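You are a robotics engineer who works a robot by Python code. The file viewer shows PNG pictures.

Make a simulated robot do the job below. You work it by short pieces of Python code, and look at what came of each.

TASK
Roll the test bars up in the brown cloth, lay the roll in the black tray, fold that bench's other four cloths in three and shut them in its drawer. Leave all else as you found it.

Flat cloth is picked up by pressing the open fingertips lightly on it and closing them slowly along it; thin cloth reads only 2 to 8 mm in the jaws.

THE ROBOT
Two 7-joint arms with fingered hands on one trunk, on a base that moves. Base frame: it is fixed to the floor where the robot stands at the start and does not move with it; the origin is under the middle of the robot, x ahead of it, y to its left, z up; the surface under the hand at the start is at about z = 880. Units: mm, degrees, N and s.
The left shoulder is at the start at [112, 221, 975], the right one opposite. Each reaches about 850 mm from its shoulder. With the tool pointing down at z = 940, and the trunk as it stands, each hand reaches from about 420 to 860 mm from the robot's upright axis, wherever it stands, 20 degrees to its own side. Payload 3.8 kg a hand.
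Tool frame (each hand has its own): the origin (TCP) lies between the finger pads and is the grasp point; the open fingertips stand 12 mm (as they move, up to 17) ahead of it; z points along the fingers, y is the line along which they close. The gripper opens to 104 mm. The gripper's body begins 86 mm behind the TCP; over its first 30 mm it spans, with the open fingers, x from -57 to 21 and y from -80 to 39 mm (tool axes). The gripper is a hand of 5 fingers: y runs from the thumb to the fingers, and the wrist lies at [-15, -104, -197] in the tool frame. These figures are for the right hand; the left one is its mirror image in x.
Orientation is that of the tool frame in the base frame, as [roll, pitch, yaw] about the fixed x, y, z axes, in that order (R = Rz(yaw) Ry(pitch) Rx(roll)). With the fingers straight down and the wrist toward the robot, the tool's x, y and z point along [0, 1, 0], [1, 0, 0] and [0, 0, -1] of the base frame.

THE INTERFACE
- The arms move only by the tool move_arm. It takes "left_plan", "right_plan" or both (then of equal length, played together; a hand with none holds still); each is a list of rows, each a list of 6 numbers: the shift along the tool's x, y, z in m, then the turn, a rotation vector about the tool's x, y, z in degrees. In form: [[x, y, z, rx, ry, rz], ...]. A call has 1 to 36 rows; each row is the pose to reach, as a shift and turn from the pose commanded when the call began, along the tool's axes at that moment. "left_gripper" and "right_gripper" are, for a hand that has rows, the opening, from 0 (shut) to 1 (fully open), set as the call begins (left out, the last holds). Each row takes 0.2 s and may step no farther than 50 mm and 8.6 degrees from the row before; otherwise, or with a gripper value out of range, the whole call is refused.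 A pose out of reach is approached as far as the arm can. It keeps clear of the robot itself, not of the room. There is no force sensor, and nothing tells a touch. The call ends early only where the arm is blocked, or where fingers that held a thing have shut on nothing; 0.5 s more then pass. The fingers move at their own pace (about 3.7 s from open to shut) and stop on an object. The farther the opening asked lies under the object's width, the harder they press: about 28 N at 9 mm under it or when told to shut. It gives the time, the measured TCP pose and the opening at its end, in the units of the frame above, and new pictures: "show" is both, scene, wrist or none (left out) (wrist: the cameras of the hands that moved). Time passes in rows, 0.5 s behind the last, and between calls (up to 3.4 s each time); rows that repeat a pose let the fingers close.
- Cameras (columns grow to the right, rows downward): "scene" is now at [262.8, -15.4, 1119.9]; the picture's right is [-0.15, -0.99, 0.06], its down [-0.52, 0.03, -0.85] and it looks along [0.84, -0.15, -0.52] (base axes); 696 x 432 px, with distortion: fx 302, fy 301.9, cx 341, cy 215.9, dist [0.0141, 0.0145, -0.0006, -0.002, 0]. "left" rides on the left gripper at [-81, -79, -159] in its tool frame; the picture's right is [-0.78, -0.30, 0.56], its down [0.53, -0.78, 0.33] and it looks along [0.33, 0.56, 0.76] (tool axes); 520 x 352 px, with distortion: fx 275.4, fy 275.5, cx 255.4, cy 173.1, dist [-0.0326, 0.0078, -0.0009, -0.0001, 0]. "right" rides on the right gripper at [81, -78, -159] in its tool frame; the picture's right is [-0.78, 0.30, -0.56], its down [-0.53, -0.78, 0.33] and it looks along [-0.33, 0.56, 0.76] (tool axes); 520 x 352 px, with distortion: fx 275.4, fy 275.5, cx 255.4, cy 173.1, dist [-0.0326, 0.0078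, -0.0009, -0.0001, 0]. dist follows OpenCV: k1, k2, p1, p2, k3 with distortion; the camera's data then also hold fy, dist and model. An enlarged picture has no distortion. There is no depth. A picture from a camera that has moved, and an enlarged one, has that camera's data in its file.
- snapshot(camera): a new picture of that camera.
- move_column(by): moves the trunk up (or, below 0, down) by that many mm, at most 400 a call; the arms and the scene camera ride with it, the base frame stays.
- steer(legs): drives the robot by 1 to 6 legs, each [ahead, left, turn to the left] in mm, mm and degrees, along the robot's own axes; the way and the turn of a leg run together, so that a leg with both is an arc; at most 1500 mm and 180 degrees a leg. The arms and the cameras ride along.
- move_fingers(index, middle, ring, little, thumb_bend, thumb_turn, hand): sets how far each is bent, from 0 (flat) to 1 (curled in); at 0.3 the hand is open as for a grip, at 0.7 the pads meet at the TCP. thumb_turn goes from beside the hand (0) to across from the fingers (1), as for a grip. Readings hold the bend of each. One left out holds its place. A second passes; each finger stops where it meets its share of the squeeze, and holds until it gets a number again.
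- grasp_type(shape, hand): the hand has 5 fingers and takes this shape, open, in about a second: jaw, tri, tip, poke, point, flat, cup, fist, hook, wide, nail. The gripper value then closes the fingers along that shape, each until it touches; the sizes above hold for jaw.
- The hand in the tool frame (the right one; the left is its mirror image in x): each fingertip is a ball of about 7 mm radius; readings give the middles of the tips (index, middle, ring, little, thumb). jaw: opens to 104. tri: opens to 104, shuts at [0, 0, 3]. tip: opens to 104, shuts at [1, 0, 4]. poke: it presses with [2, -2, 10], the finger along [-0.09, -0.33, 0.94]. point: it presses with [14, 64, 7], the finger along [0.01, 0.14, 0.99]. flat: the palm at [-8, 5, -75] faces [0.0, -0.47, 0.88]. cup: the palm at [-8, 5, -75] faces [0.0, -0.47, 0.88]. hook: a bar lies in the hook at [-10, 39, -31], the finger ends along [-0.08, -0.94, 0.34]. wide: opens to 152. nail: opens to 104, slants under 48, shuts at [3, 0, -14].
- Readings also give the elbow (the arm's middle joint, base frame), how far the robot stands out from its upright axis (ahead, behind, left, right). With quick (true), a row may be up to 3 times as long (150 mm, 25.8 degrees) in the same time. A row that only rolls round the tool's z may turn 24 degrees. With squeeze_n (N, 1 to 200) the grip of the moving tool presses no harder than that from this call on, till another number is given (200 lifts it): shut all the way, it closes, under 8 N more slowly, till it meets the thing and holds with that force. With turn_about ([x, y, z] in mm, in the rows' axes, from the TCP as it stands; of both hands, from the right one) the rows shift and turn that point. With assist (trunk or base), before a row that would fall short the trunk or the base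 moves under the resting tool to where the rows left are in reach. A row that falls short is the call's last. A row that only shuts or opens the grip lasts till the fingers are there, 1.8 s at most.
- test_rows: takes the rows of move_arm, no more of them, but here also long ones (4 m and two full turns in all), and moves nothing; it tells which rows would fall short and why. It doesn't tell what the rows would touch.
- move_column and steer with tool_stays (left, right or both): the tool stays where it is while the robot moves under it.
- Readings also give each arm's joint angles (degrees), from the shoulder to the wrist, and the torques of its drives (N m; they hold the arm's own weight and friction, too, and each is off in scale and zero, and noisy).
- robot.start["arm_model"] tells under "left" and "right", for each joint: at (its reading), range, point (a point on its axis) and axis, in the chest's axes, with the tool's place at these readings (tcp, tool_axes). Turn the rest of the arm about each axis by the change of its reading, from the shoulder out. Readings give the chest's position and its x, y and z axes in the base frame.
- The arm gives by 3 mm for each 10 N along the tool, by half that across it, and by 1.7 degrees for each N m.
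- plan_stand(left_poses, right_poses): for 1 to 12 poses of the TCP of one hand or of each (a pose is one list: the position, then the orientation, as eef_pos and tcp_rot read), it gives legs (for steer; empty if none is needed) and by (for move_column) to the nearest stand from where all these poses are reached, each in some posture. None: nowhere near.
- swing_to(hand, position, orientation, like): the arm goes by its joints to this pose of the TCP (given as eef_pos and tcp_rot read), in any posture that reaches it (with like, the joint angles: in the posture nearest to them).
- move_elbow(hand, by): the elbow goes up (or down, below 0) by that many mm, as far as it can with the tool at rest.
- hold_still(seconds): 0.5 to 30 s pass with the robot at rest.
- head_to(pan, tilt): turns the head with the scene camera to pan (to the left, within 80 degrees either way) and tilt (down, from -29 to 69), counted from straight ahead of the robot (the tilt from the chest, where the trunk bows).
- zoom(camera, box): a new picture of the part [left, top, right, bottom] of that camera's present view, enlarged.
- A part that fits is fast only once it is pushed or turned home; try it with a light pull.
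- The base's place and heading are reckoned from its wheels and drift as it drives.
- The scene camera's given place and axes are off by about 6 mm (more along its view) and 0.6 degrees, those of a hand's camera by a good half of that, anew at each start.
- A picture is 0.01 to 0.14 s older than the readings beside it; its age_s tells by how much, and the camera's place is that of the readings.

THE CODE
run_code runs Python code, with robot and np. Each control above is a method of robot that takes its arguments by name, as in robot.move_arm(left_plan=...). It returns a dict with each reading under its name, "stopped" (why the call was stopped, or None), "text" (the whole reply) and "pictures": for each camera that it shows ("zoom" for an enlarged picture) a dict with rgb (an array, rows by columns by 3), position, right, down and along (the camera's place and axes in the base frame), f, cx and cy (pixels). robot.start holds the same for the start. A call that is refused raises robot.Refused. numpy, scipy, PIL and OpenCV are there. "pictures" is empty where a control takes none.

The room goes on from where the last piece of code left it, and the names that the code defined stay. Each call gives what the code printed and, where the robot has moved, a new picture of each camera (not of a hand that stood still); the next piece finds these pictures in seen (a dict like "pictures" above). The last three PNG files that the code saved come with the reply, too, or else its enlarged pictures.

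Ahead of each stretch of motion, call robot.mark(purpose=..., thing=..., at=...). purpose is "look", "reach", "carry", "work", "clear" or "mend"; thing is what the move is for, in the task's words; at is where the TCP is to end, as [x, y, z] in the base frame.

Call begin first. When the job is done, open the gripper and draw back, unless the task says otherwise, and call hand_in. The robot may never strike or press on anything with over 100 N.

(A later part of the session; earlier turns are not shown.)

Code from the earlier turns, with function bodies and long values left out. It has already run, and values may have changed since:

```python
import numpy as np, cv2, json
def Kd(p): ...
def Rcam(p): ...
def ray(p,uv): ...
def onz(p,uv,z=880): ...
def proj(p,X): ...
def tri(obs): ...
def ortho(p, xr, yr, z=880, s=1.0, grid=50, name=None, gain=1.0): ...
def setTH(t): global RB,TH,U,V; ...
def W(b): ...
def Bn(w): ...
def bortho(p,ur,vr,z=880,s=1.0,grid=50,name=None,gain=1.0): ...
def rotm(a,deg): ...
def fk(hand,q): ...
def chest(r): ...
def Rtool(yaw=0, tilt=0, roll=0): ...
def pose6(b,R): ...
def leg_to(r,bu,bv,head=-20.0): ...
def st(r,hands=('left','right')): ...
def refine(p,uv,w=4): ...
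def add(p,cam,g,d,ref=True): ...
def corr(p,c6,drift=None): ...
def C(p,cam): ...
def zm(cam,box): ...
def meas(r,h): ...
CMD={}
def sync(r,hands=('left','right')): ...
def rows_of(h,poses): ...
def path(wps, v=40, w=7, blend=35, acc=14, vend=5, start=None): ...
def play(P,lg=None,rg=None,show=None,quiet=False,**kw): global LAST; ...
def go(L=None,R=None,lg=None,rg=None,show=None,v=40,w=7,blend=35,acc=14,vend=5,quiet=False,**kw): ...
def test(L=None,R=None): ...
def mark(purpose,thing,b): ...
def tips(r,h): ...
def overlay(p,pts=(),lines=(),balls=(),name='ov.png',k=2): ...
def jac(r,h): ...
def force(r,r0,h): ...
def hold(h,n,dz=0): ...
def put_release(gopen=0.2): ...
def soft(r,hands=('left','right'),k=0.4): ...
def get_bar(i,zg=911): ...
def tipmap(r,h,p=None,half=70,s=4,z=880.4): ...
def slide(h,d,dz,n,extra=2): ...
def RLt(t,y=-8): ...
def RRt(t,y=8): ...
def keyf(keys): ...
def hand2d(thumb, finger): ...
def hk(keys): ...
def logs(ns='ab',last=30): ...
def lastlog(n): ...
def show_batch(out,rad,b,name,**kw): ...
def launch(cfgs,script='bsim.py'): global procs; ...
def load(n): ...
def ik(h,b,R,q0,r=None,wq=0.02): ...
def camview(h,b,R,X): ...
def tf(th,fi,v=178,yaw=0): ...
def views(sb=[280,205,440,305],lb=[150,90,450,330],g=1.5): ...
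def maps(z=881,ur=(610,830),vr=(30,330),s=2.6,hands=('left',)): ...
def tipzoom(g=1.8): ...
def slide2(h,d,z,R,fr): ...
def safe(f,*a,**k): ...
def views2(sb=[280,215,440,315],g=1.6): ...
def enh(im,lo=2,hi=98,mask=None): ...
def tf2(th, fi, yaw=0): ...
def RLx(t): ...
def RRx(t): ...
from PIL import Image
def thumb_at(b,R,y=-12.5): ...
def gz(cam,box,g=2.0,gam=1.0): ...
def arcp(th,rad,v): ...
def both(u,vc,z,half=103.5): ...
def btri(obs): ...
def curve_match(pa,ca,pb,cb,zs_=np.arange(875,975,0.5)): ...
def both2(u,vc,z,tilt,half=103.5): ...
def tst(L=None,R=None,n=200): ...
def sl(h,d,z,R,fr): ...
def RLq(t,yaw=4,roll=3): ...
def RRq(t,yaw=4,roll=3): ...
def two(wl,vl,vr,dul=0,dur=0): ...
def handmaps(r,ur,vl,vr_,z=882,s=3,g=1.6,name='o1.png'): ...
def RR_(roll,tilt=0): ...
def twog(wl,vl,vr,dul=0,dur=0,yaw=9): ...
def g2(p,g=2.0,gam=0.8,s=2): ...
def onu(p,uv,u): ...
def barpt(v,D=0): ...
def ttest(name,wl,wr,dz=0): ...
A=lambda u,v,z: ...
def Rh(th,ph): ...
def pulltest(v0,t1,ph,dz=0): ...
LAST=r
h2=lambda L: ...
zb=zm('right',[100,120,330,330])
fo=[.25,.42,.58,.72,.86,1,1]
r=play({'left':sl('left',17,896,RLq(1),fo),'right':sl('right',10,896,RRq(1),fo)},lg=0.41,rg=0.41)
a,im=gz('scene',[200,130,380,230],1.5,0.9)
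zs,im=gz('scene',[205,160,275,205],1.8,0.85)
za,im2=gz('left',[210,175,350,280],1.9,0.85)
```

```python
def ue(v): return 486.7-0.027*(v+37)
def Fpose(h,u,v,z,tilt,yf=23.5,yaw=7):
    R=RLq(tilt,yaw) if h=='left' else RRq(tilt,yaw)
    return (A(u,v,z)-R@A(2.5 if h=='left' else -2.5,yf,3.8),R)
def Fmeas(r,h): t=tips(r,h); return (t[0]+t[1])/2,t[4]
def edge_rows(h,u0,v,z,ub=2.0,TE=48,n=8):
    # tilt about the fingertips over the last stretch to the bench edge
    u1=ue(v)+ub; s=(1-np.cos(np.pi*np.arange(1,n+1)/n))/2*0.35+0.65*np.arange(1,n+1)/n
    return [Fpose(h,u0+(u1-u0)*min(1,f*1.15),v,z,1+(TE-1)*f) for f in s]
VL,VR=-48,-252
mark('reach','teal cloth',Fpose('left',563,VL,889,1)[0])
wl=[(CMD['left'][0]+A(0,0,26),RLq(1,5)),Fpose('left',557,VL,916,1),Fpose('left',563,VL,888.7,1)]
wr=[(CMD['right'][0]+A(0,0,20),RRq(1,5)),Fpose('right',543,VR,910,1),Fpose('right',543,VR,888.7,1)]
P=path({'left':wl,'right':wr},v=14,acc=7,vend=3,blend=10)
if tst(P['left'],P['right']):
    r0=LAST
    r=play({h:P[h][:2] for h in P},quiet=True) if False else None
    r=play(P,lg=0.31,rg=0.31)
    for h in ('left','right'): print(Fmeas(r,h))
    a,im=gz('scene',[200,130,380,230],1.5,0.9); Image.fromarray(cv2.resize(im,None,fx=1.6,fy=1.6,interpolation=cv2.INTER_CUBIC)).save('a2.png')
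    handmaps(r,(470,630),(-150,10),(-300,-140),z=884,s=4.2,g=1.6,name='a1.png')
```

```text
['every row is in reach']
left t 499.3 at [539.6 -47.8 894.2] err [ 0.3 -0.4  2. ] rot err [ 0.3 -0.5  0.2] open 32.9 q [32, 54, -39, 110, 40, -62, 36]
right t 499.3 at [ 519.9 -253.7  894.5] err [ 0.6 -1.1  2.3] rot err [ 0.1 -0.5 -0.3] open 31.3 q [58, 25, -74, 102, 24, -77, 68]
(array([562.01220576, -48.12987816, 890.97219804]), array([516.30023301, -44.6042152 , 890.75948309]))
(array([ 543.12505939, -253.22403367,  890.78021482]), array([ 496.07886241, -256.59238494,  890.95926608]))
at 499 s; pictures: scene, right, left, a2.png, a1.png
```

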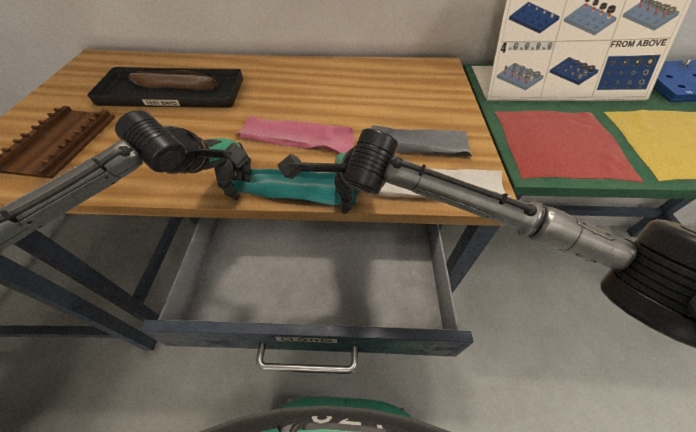

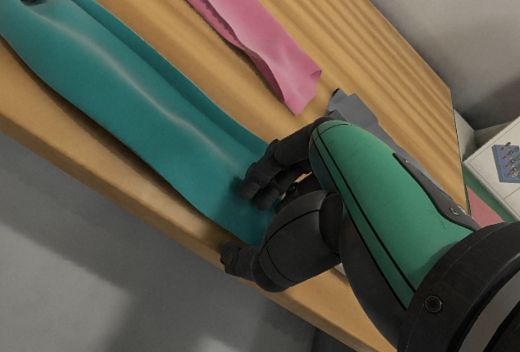

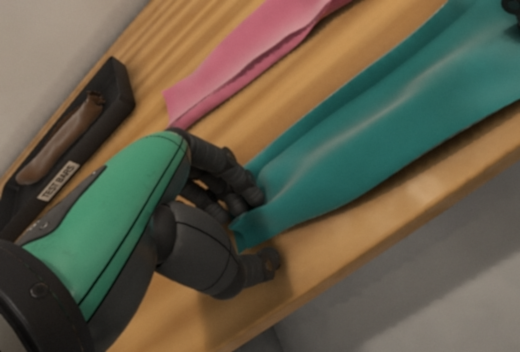

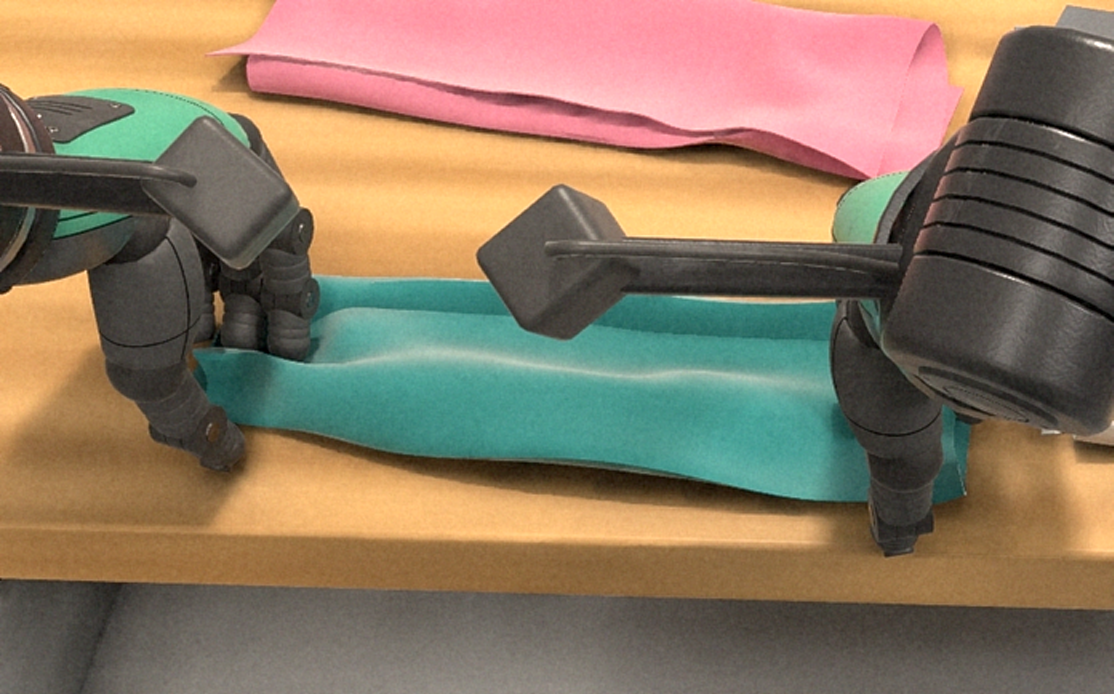

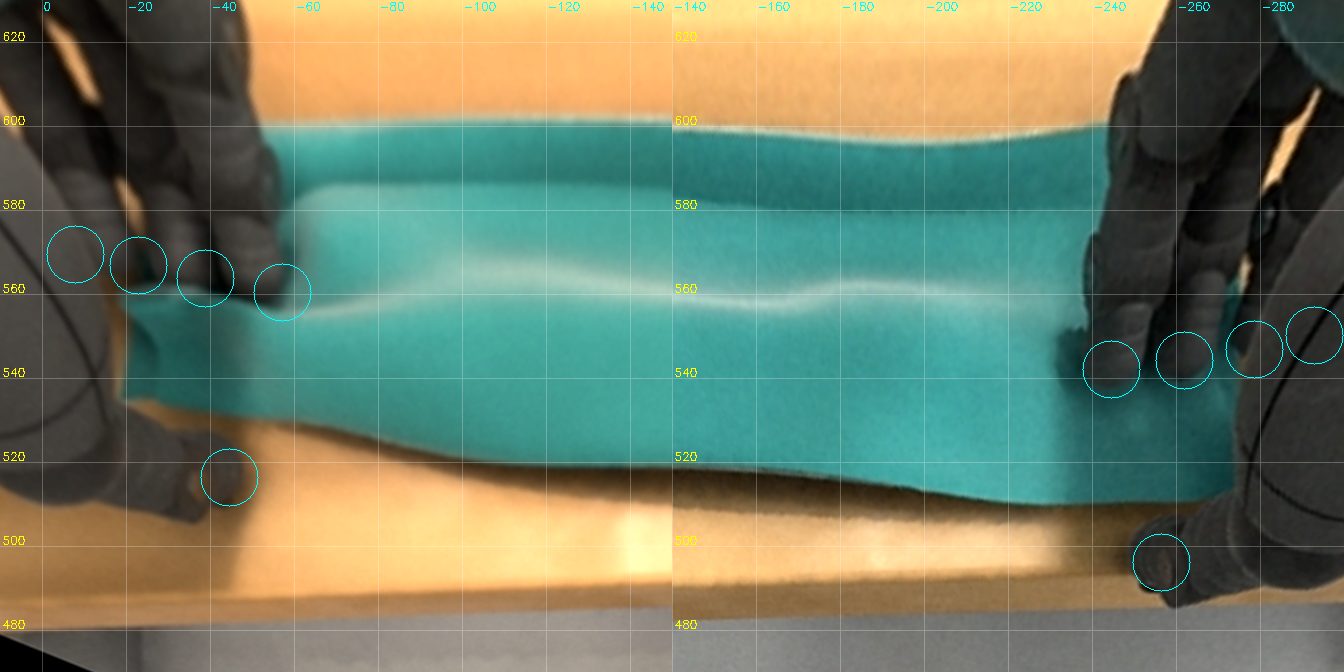

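```python
zF=888.7
PL=[Fpose('left',u,VL,zF,1) for u in (556,546,534,523)]+edge_rows('left',523,VL,zF)
PR=[Fpose('right',u,VR,zF,1) for u in (541,538,533,528)]+edge_rows('right',528,VR,zF)
for h,Pp in(('left',PL),('right',PR)):
    print([ (lambda t:(round(t[0]-ue(t[1])),round(t[2])))(p+R@A(0,-24,3.2)) for p,R in Pp])
mark('work','teal cloth',PL[-1][0])
if tst(PL,PR,300):
    r=play({'left':PL,'right':PR})
    for h in ('left','right'): print(Fmeas(r,h))
    a=zm('left',[190,130,400,320]); b=zm('right',[120,130,330,320]); Image.fromarray(np.clip(np.hstack([a['rgb'],b['rgb']])*1.8,0,255).astype(np.uint8)).save('a1.png')
    a,im=gz('scene',[200,150,380,250],1.5,0.9); Image.fromarray(cv2.resize(im,None,fx=1.6,fy=1.6,interpolation=cv2.INTER_CUBIC)).save('a2.png')
```

```text
[(22, 889), (12, 889), (0, 889), (-11, 889), (-15, 885), (-19, 880), (-23, 875), (-27, 870), (-30, 865), (-33, 860), (-33, 857), (-31, 854)]
[(1, 889), (-2, 889), (-7, 889), (-12, 889), (-16, 885), (-20, 880), (-24, 875), (-27, 870), (-30, 865), (-33, 860), (-33, 857), (-31, 854)]
    ['every row is in reach']
left t 502.2 at [468.7 -49.5 875.5] err [-1.5 -0.5  1.6] rot err [ 0.3 -0.2  0.2] open 33.2 q [-27, 34, -8, 120, -76, -15, 104]
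right t 502.2 at [ 475.6 -252.9  875.2] err [-0.1 -1.9  1.3] rot err [ 0.1 -0.5  0.1] open 31.9 q [42, 29, -94, 108, -50, -78, 103]
(array([488.02905393, -48.48114809, 889.95515972]), array([455.1051537 , -48.18264057, 856.03381413]))
(array([ 494.21661237, -253.80034733,  889.49496068]), array([ 461.7923483 , -253.86032972,  855.24023835]))
at 502 s; pictures: scene, right, left, a1.png, a2.png
```

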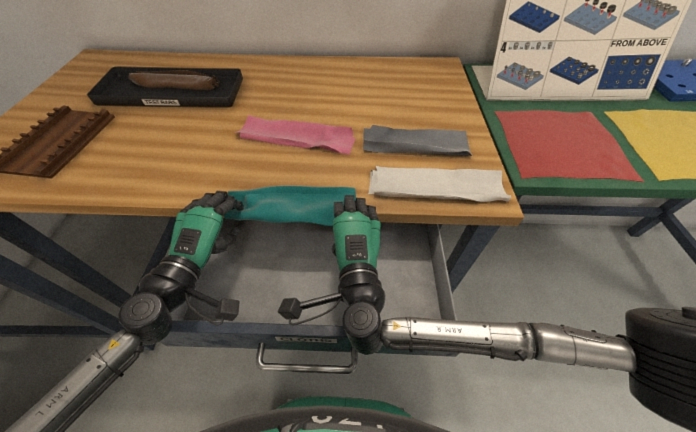

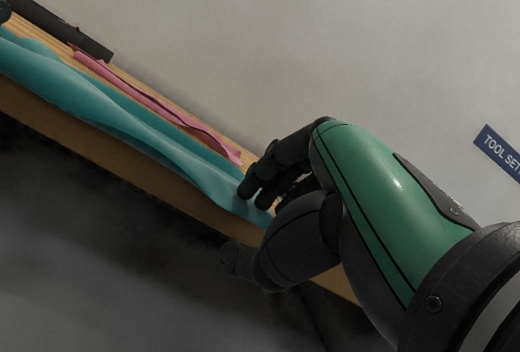

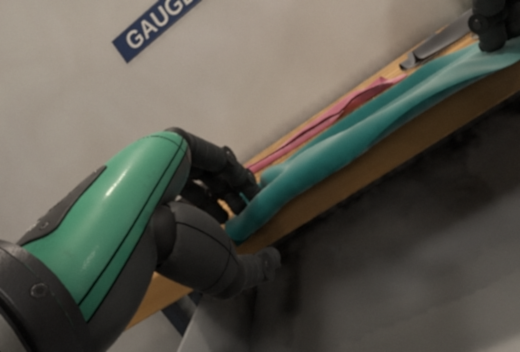

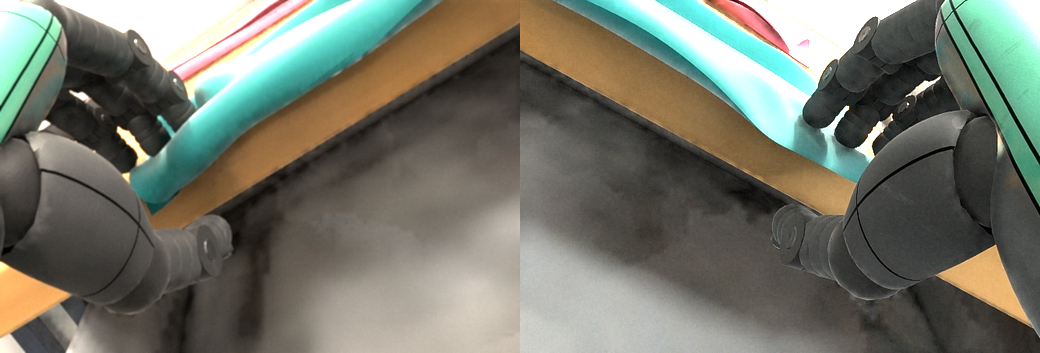

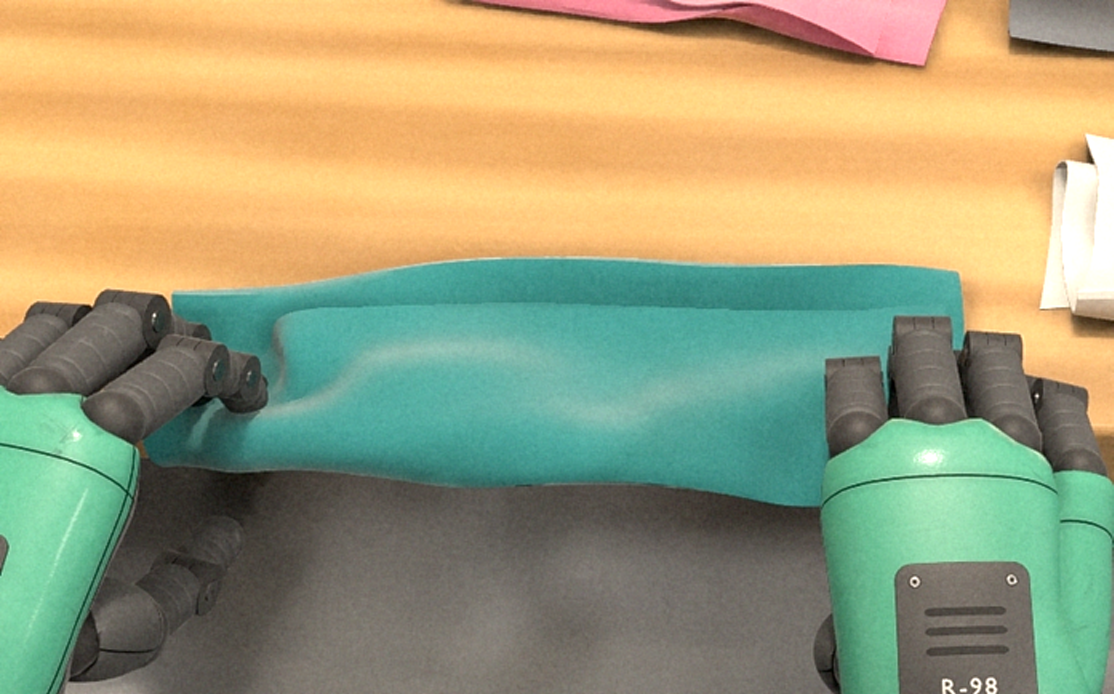

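```python
zs=a; za=zm('left',[190,130,400,320]); zb=zm('right',[120,130,330,320])
zr=np.arange(850,920,0.25)
print(curve_match(zs,np.array([(180,466),(220,472),(300,470),(400,482)])/1.6,za,[(140,215),(152,210),(200,170),(245,128),(330,80),(400,35)],zr))
print(curve_match(zs,np.array([(700,492),(760,500),(815,506)])/1.6,zb,[(100,50),(180,90),(215,115),(255,143),(300,163),(335,183)],zr))
a,im=gz('left',[205,170,305,270],2.6,0.8); b,im2=gz('right',[200,170,300,270],2.6,0.8)
Image.fromarray(cv2.resize(im,None,fx=2,fy=2,interpolation=cv2.INTER_CUBIC)).save('a1.png'); Image.fromarray(cv2.resize(im2,None,fx=2,fy=2,interpolation=cv2.INTER_CUBIC)).save('a2.png')
```

```text
[[ 4.691e+02 -3.240e+01  8.708e+02  3.000e-01]
 [ 4.652e+02 -4.730e+01  8.742e+02  4.000e-01]
 [ 4.629e+02 -7.480e+01  8.808e+02  2.000e-01]
 [ 4.597e+02 -1.068e+02  8.818e+02  1.000e-01]]
[[ 4.628e+02 -1.983e+02  8.808e+02  3.000e-01]
 [ 4.621e+02 -2.166e+02  8.792e+02  3.000e-01]
 [ 4.612e+02 -2.334e+02  8.790e+02  3.000e-01]]
at 502 s; pictures: a1.png, a2.png
```

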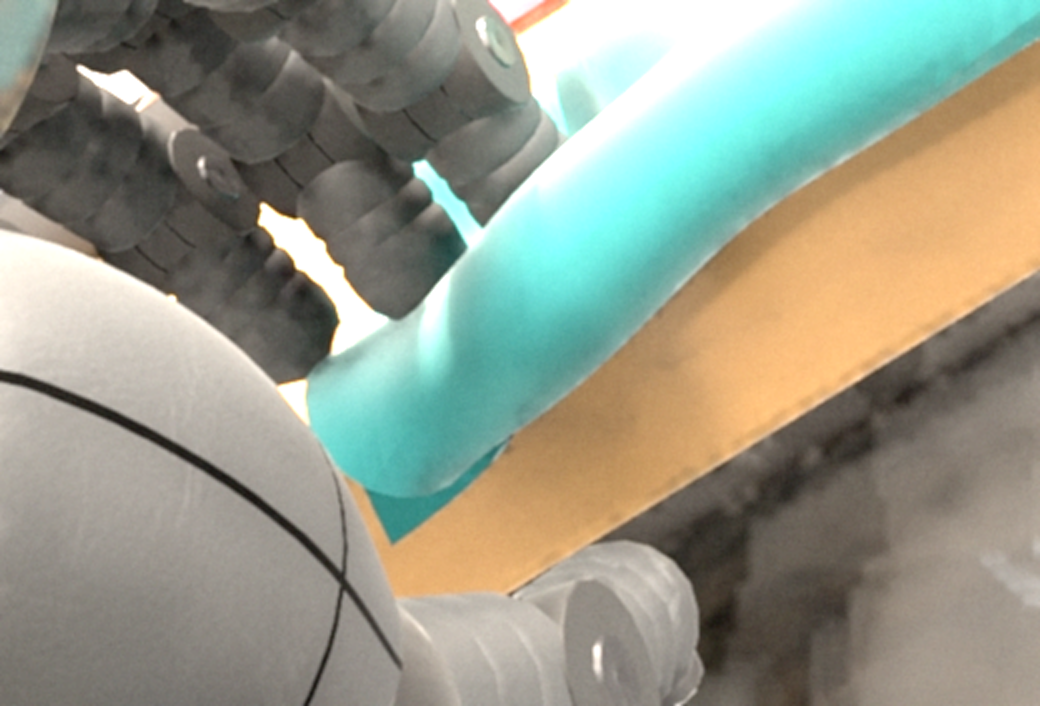

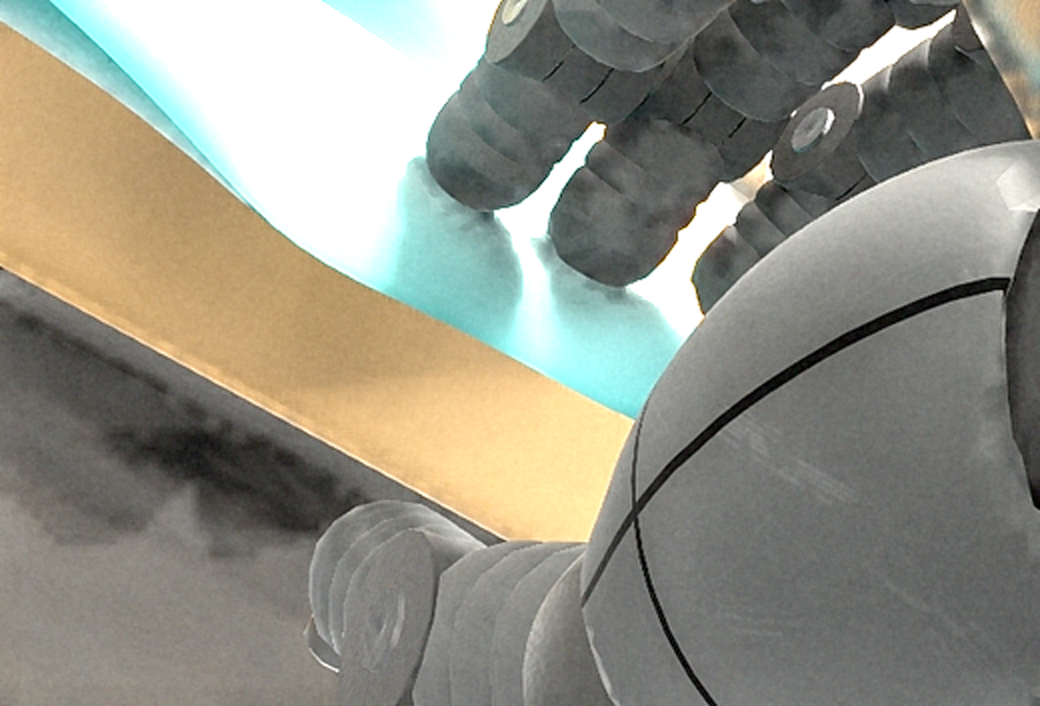

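```python
def Tpose(h,u,v,z,tilt,yt,yaw=7):
    R=RLq(tilt,yaw) if h=='left' else RRq(tilt,yaw)
    return (A(u,v,z)-R@A(0,-yt,3.2),R)
mark('reach','teal cloth',Tpose('left',478,-48,882,48,8)[0])
P1=[Tpose('left',u,-48,z,48,yt) for u,z,yt in [(453,856,29),(457,856.5,31.5),(467,857,31.5),(473.5,857.5,31.5)]]
cl=np.array([11.8,17.6,23.5,29.4,35.3,41,47,50])
P2L=[Tpose('left',u,-48,z,48,max(7.5,31.5-c/2)) for (u,z),c in zip([(474,863),(475,868),(476,872),(477,876),(477.5,879),(478,881),(478,882),(478,882.5)],cl)]
P2R=[Fpose('right',494,VR,z,48,max(6,23.5-c/2)) for z,c in zip([889,889,889.5,890,891,892,892,892],cl)]
if tst(P1+P2L,hold('right',4)+P2R):
    r=play({'left':P1},lg=0.465); print(Fmeas(r,'left'))
    a,im=gz('left',[205,170,305,270],2.6,0.8); Image.fromarray(im).save('a3.png')
    r=play({'left':P2L,'right':P2R},lg=0,rg=0,squeeze_n=14)
    for h in ('left','right'): print(Fmeas(r,h),np.array(r[h+'_fingertips']).tolist())
    a=zm('left',[190,130,400,320]); b=zm('right',[120,130,330,320]); Image.fromarray(np.clip(np.hstack([a['rgb'],b['rgb']])*1.8,0,255).astype(np.uint8)).save('a1.png')
    a,im=gz('scene',[200,150,380,250],1.5,0.9); Image.fromarray(cv2.resize(im,None,fx=1.6,fy=1.6,interpolation=cv2.INTER_CUBIC)).save('a2.png')
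```

```text
['every row is in reach']
left t 503.7 at [491.  -48.8 882.4] err [-1.2  0.1 -0.6] rot err [0.1 0.2 0.2] open 48.7 q [-21, 37, -11, 119, -65, -18, 98]
(array([514.78149214, -47.83585259, 902.71076892]), array([470.94100577, -47.98824398, 857.53914031]))
left t 505.8 at [479.9 -48.5 889.8] err [-0.7 -0.6 -0.4] rot err [0.1 0.1 0.3] open 0.0 q [-24, 39, -10, 121, -66, -19, 98]
right t 505.8 at [ 486.7 -251.2  891.3] err [-0.2 -0.9  1.1] rot err [ 0.1 -0.4  0.1] open 1.6 q [44, 29, -92, 109, -48, -78, 102]
(array([488.33386054, -46.61801017, 893.29484268]), array([476.49123016, -49.06422042, 880.3224427 ])) [[-5.7, 8.7, 3.9], [11.0, 7.6, 3.3], [28.0, 2.2, 0.8], [41.8, 2.8, -12.5], [-0.5, -9.3, 3.9]]
(array([ 496.37052366, -252.85958999,  897.63008998]), array([ 484.34280777, -253.48281714,  883.44847729])) [[6.3, 4.0, 4.1], [-11.3, 18.2, 1.4], [-28.0, 6.7, -0.4], [-43.1, 8.1, -11.5], [-2.4, -7.5, 3.2]]
at 506 s; pictures: scene, right, left, a3.png, a1.png, a2.png
```

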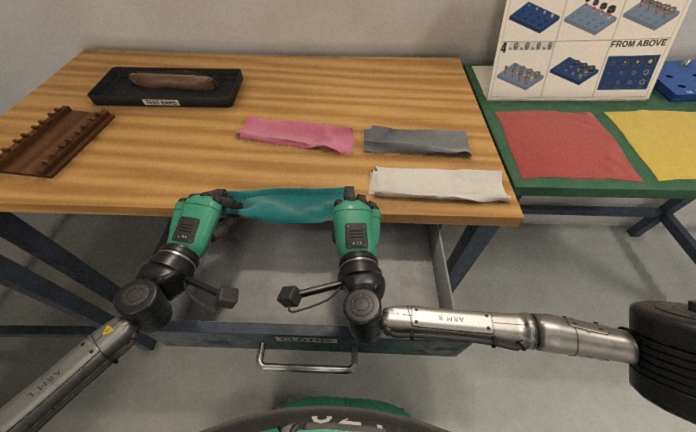

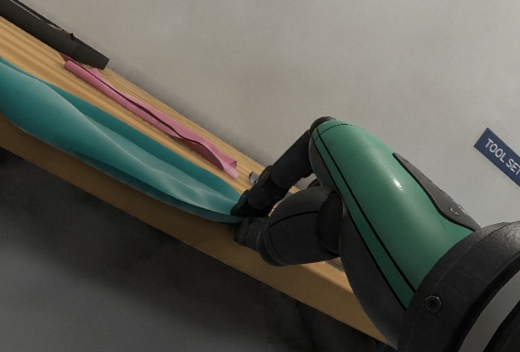

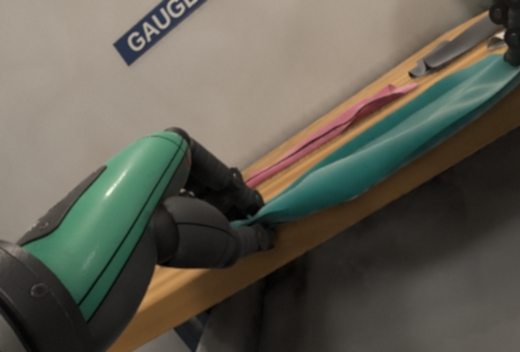

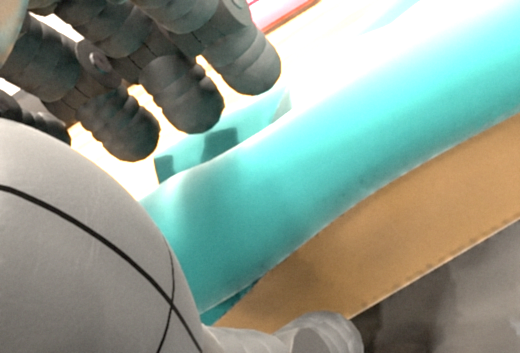

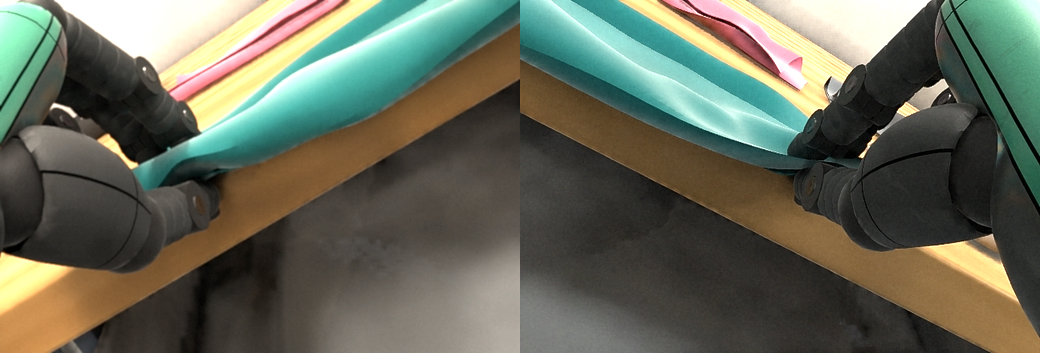

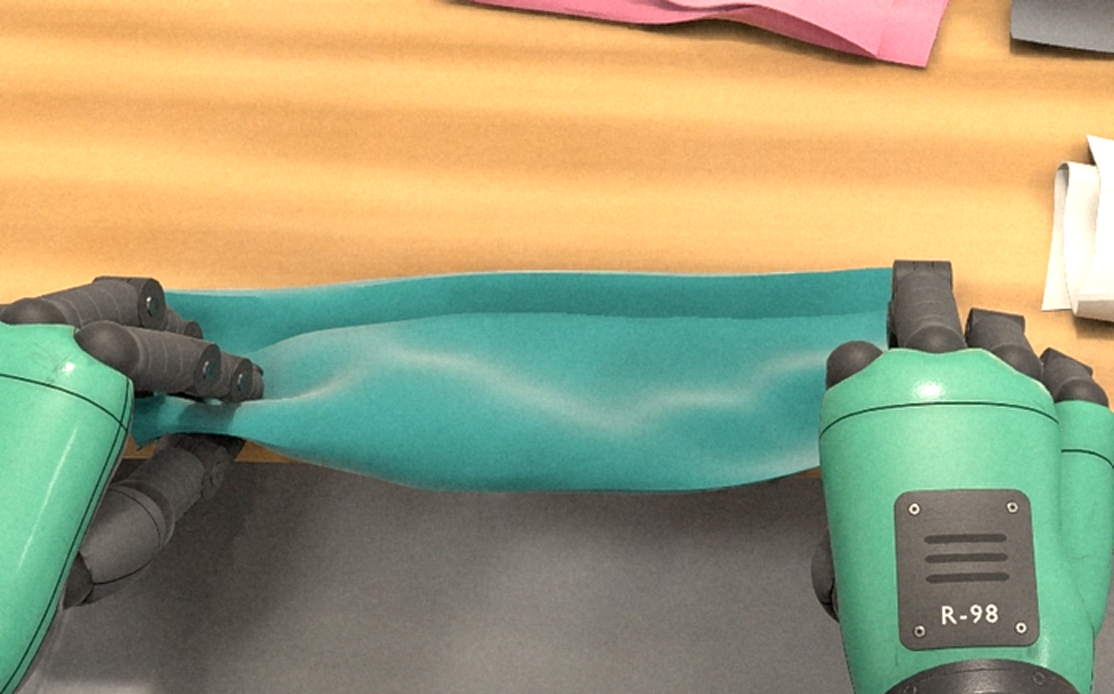

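```python
mark('carry','teal cloth',A(420,-104,790))
pl_,pr_=CMD['left'][0],CMD['right'][0]
PL=[(pl_+A(du,0,dz),RLq(t,7)) for du,dz,t in [(-1,5,48),(-2,14,47),(-3,27,45),(-4,38,43)]]
PR=[(pr_+A(du,0,dz),RRq(t,7)) for du,dz,t in [(-1,5,48),(-2,14,47),(-3,27,45),(-4,38,43)]]
if tst(PL,PR):
    r=safe(play,{'left':PL,'right':PR},lg=0,rg=0)
    for h in ('left','right'): print(np.array(r[h+'_fingertips']).tolist())
    a=zm('left',[190,100,440,330]); b=zm('right',[80,100,330,330]); Image.fromarray(np.clip(np.hstack([a['rgb'],b['rgb']])*1.8,0,255).astype(np.uint8)).save('a1.png')
    a,im=gz('scene',[190,140,390,250],1.5,0.9); Image.fromarray(cv2.resize(im,None,fx=1.6,fy=1.6,interpolation=cv2.INTER_CUBIC)).save('a2.png')
```

```text
['every row is in reach']
left t 507.7 at [476.2 -48.2 927.2] err [-0.5 -0.3 -1. ] rot err [ 0.2 -0.2  0.3] open 0.0 q [-23, 54, -11, 130, -41, -30, 88]
right t 507.7 at [ 483.9 -251.8  927.8] err [ 1.  -1.5 -0.4] rot err [ 0.1  0.  -0. ] open 0.9 q [47, 31, -88, 118, -36, -80, 93]
[[-5.1, 7.1, 5.5], [11.6, 5.6, 5.5], [27.0, -0.1, 1.5], [41.8, 1.9, -12.5], [0.0, -7.6, 3.7]]
[[3.5, 4.4, 4.8], [-10.9, 17.1, 3.4], [-28.0, 6.1, 0.3], [-41.8, 6.9, -12.4], [-4.4, -4.9, 2.9]]
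at 508 s; pictures: scene, right, left, a1.png, a2.png
```

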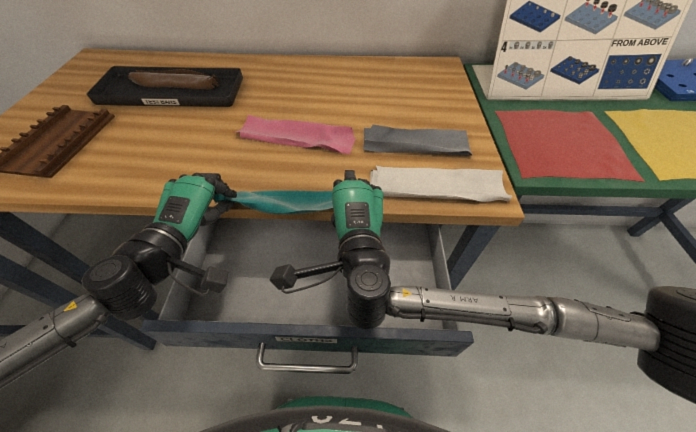

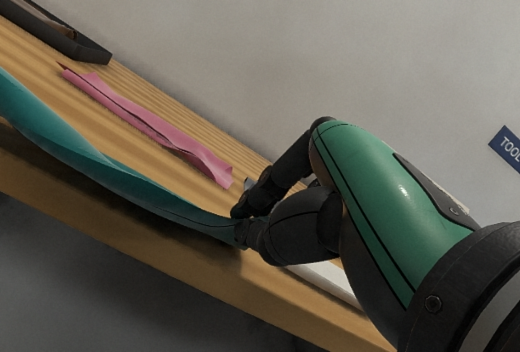

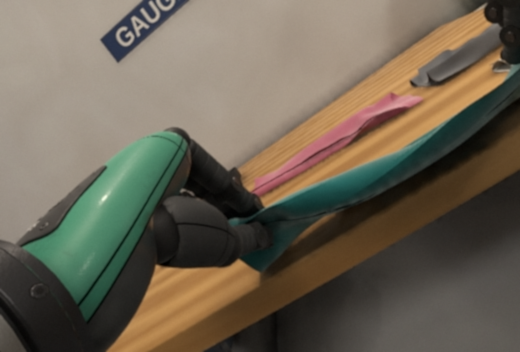

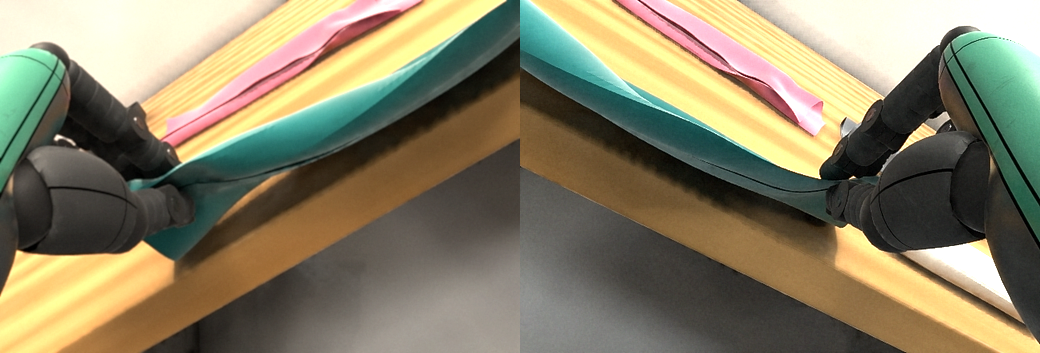

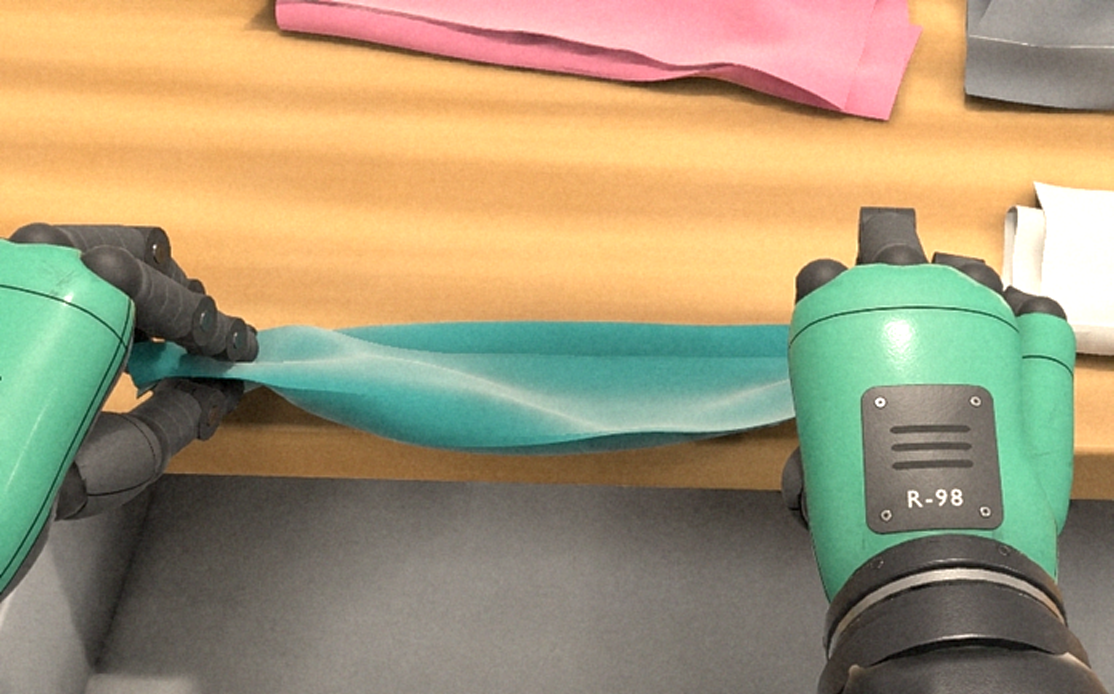

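```python
def twod(wl,vl,vr,yaw=7,k=0.031):
    return [(A(u-k*(vl+204),vl,z),RLq(t,yaw)) for u,z,t in wl],[(A(u-k*(vr+204),vr,z),RRq(t,yaw)) for u,z,t in wl]
sp=CMD['left'][0][1]-CMD['right'][0][1]; print(sp)
vl,vr=-204+sp/2,-204-sp/2
wl,wr=twod([(451,900,38),(450,832,35)],vl,vr)
wl=[(A(458,-70,938),RLq(40,7))]+wl; wr=[(A(464,-70-sp,938),RRq(40,7))]+wr
P=path({'left':wl,'right':wr},v=26,acc=9,vend=8,blend=25)
S2={h:P[h][-1] for h in P}
wl2,wr2=twod([(436,803,28),(420,786,20)],vl,vr)
P2=path({'left':wl2,'right':wr2},v=11,w=4,acc=11,vend=4,blend=15,start=S2)
if tst(P['left']+P2['left'],P['right']+P2['right'],300):
    r=safe(play,P)
    for h in ('left','right'): print(np.array(r[h+'_fingertips']).tolist())
    a=zm('left',[190,100,440,330]); b=zm('right',[80,100,330,330]); Image.fromarray(np.clip(np.hstack([a['rgb'],b['rgb']])*2.4,0,255).astype(np.uint8)).save('a1.png')
    a,im=gz('scene',[220,190,420,330],1.8,0.9); Image.fromarray(cv2.resize(im,None,fx=1.6,fy=1.6,interpolation=cv2.INTER_CUBIC)).save('a2.png')
```

```text
202.33489634056764
    ['every row is in reach']
left t 510.0 at [ 446.3 -103.6  830.4] err [-0.6 -0.8 -1.6] rot err [ 0.  0. -0.] open 0.0 q [-17, 44, -27, 122, -46, -32, 82]
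right t 510.0 at [ 452.8 -306.4  831. ] err [-0.3 -1.2 -1. ] rot err [ 0.1 -0.1 -0.3] open 0.9 q [41, 39, -93, 115, -38, -73, 102]
[[-5.1, 7.1, 5.5], [11.6, 5.6, 5.5], [27.0, -0.1, 1.5], [41.8, 1.9, -12.5], [0.0, -7.6, 3.7]]
[[3.5, 4.4, 4.8], [-10.9, 17.1, 3.4], [-28.0, 6.1, 0.3], [-41.8, 6.9, -12.4], [-4.4, -4.9, 2.9]]
at 510 s; pictures: scene, right, left, a1.png, a2.png
```

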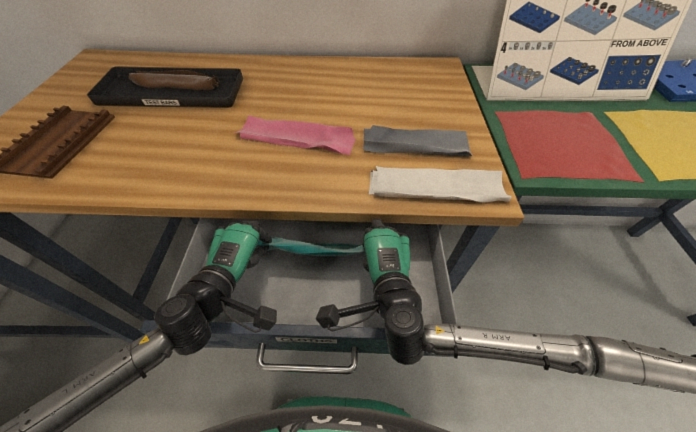

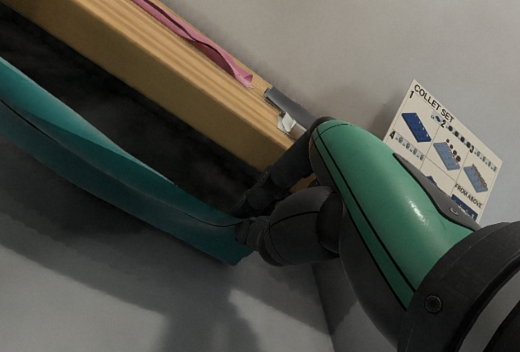

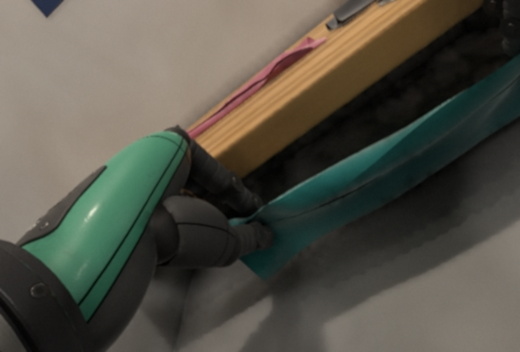

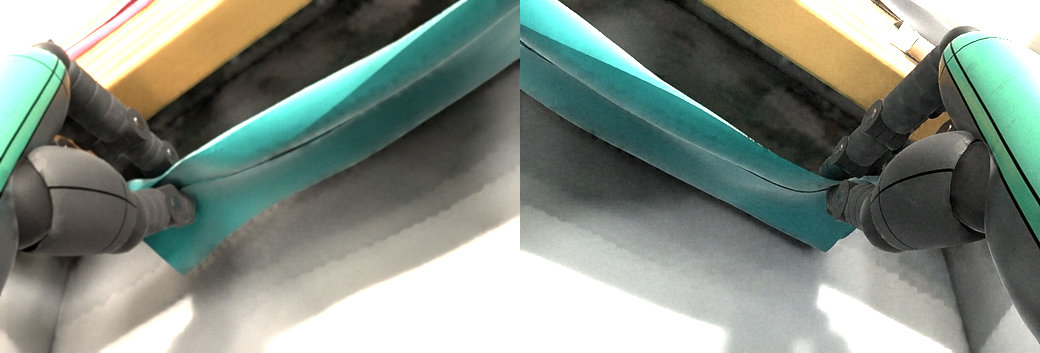

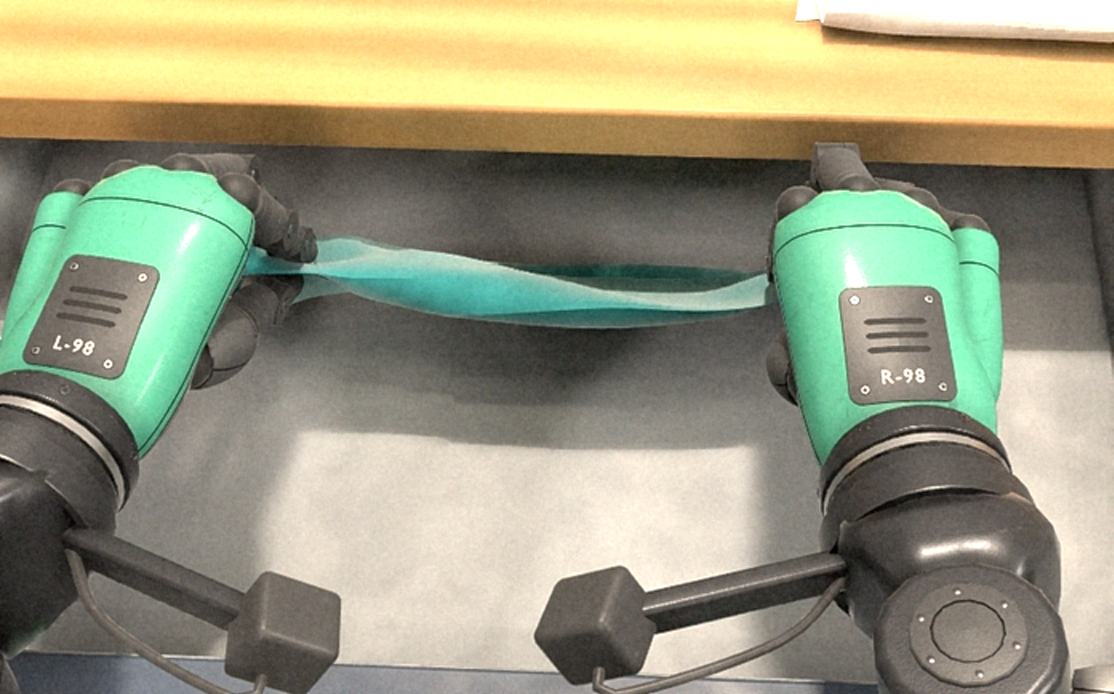

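```python
r0=LAST
wl2,wr2=twod([(441,803,28),(428,785,21)],vl,vr)
P2=path({'left':wl2,'right':wr2},v=11,w=4,acc=7,vend=4,blend=15)
if tst(P2['left'],P2['right'],300):
    r=safe(play,P2)
    for h in ('left','right'): print(Fmeas(r,h),force(r,r0,h))
    a=zm('left',[190,100,440,330]); b=zm('right',[80,100,330,330]); Image.fromarray(np.clip(np.hstack([a['rgb'],b['rgb']])*2.4,0,255).astype(np.uint8)).save('a1.png')
    a,im=gz('scene',[220,200,420,340],1.8,0.9); Image.fromarray(cv2.resize(im,None,fx=1.6,fy=1.6,interpolation=cv2.INTER_CUBIC)).save('a2.png')
```

```text
['every row is in reach']
left t 511.8 at [ 424.3 -102.9  784.4] err [-0.6 -0.1 -0.6] rot err [ 0.1 -0.1  0. ] open 0.0 q [-9, 50, -35, 121, -25, -39, 72]
right t 511.8 at [ 431.4 -306.2  784.4] err [ 0.2 -1.1 -0.6] rot err [ 0.2  0.2 -0.3] open 0.9 q [41, 39, -91, 113, -23, -69, 96]
(array([ 432.03682015, -100.76650622,  781.48560703]), array([ 417.16516113, -102.98085491,  777.43154514])) [-2.9  1.2  2.9]
(array([ 443.21061937, -308.56275787,  784.17809899]), array([ 428.30994697, -310.76759271,  779.71030699])) [ 2.7  0.7 -1.4]
at 512 s; pictures: scene, right, left, a1.png, a2.png
```

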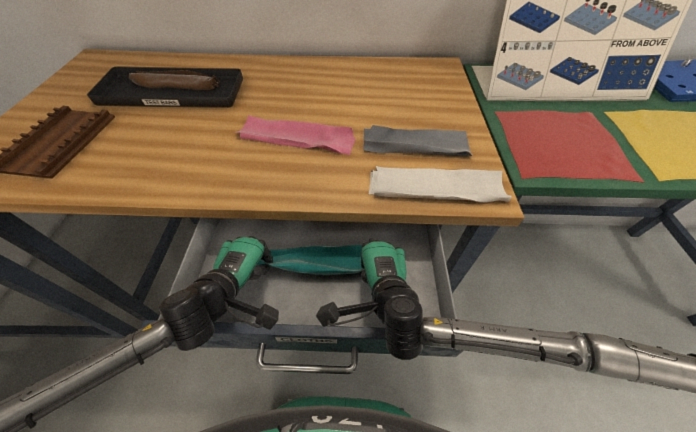

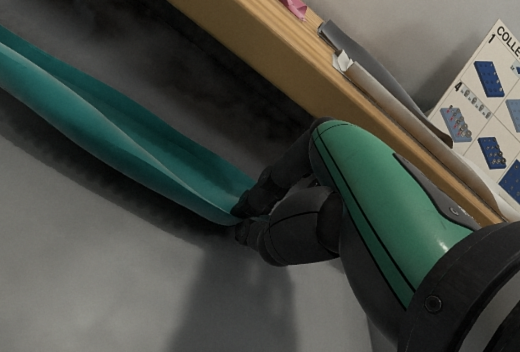

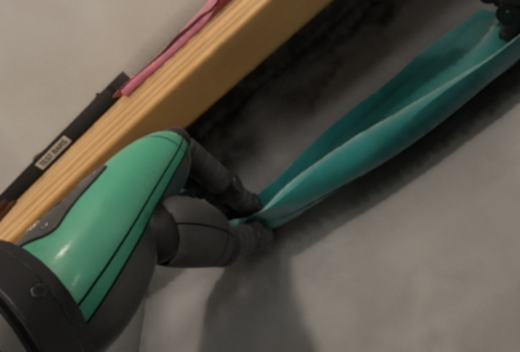

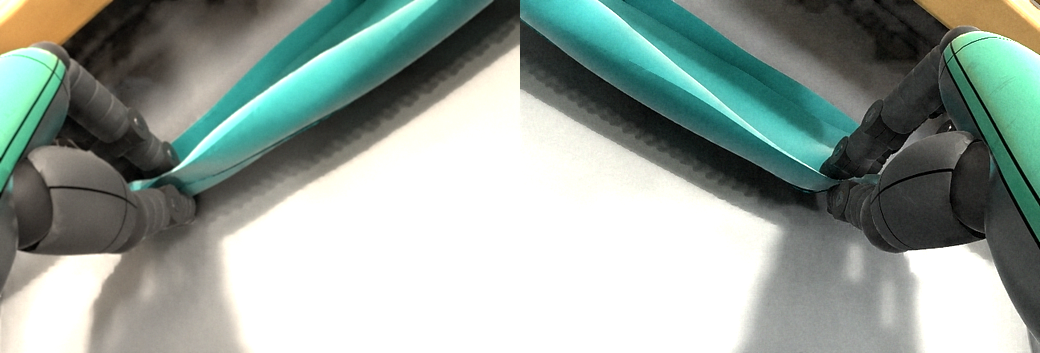

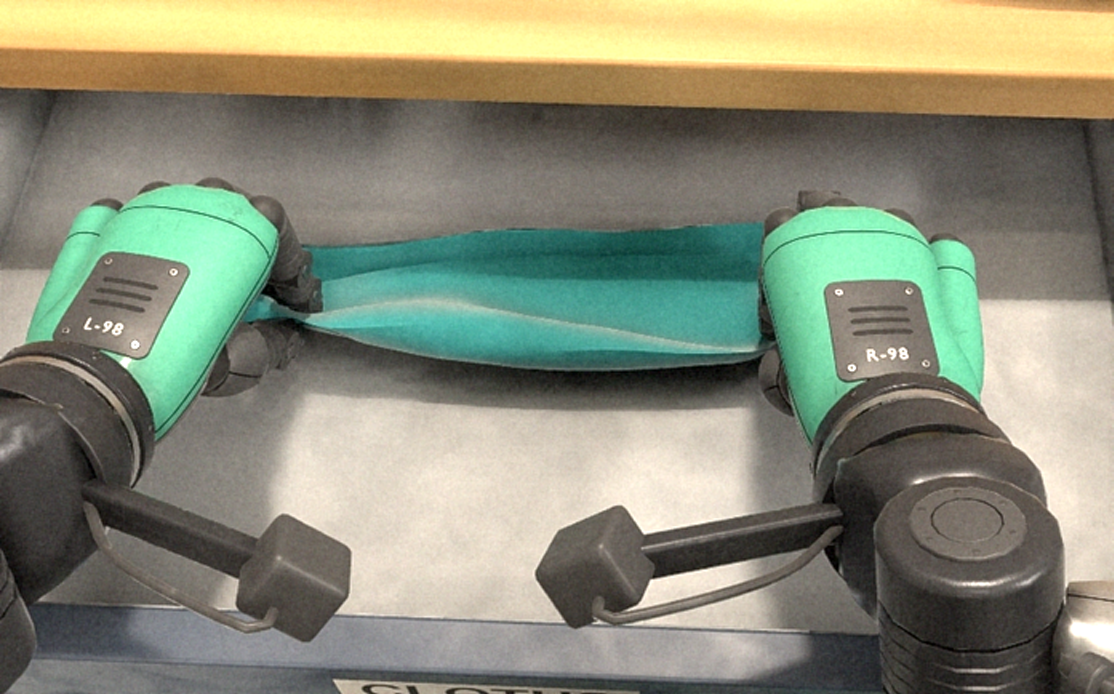

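```python
mark('clear','teal cloth',A(400,-103,815))
def release_rows(h,t1=12,back=38,n_up=2,up=26,op=32,yaw=7):
    p,R=CMD[h]; T=p+R@A(0,-7.5,3.2); t0=np.degrees(np.arcsin(R[2,1]/np.cos(np.radians(3))))
    out=[]; cl=[8,14,20,26,32,op]
    for i,c in enumerate(cl):
        f=(i+1)/len(cl); out.append(Tpose(h,T[0]-back*min(1,c/op),T[1],T[2],t0+(t1-t0)*f,7.5+min(c,op)/2,yaw))
    p,R=out[-1]
    out+=[(p+A(-3*f,0,up*f),R) for f in (0.35,1)]
    return out
PL,PR=release_rows('left'),release_rows('right')
print([p.round().tolist() for p,R in PL])
if tst(PL,PR,300):
    r=play({'left':PL,'right':PR},lg=0.31,rg=0.31)
    a=zm('left',[190,100,440,330]); b=zm('right',[80,100,330,330]); Image.fromarray(np.clip(np.hstack([a['rgb'],b['rgb']])*2.4,0,255).astype(np.uint8)).save('a1.png')
    a,im=gz('scene',[220,200,420,340],1.8,0.9); Image.fromarray(cv2.resize(im,None,fx=1.6,fy=1.6,interpolation=cv2.INTER_CUBIC)).save('a2.png')
    handmaps(r,(360,520),(-220,-50),(-360,-190),z=767,s=4,g=2.2,name='a3.png')
```

```text
[[419.0, -103.0, 786.0], [415.0, -104.0, 787.0], [411.0, -104.0, 787.0], [407.0, -104.0, 788.0], [403.0, -105.0, 788.0], [403.0, -105.0, 787.0], [402.0, -105.0, 796.0], [400.0, -105.0, 813.0]]
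    ['every row is in reach']
left t 513.9 at [ 399.8 -105.2  812.1] err [-0.4 -0.5 -1.2] rot err [ 0.1 -0.2  0.4] open 30.1 q [-6, 57, -36, 130, -7, -50, 64]
right t 513.9 at [ 406.9 -304.1  812.6] err [ 0.4 -0.8 -0.7] rot err [-0.1  0.2 -0.1] open 31.9 q [44, 40, -89, 122, -8, -74, 88]
at 514 s; pictures: scene, right, left, a1.png, a2.png, a3.png
```

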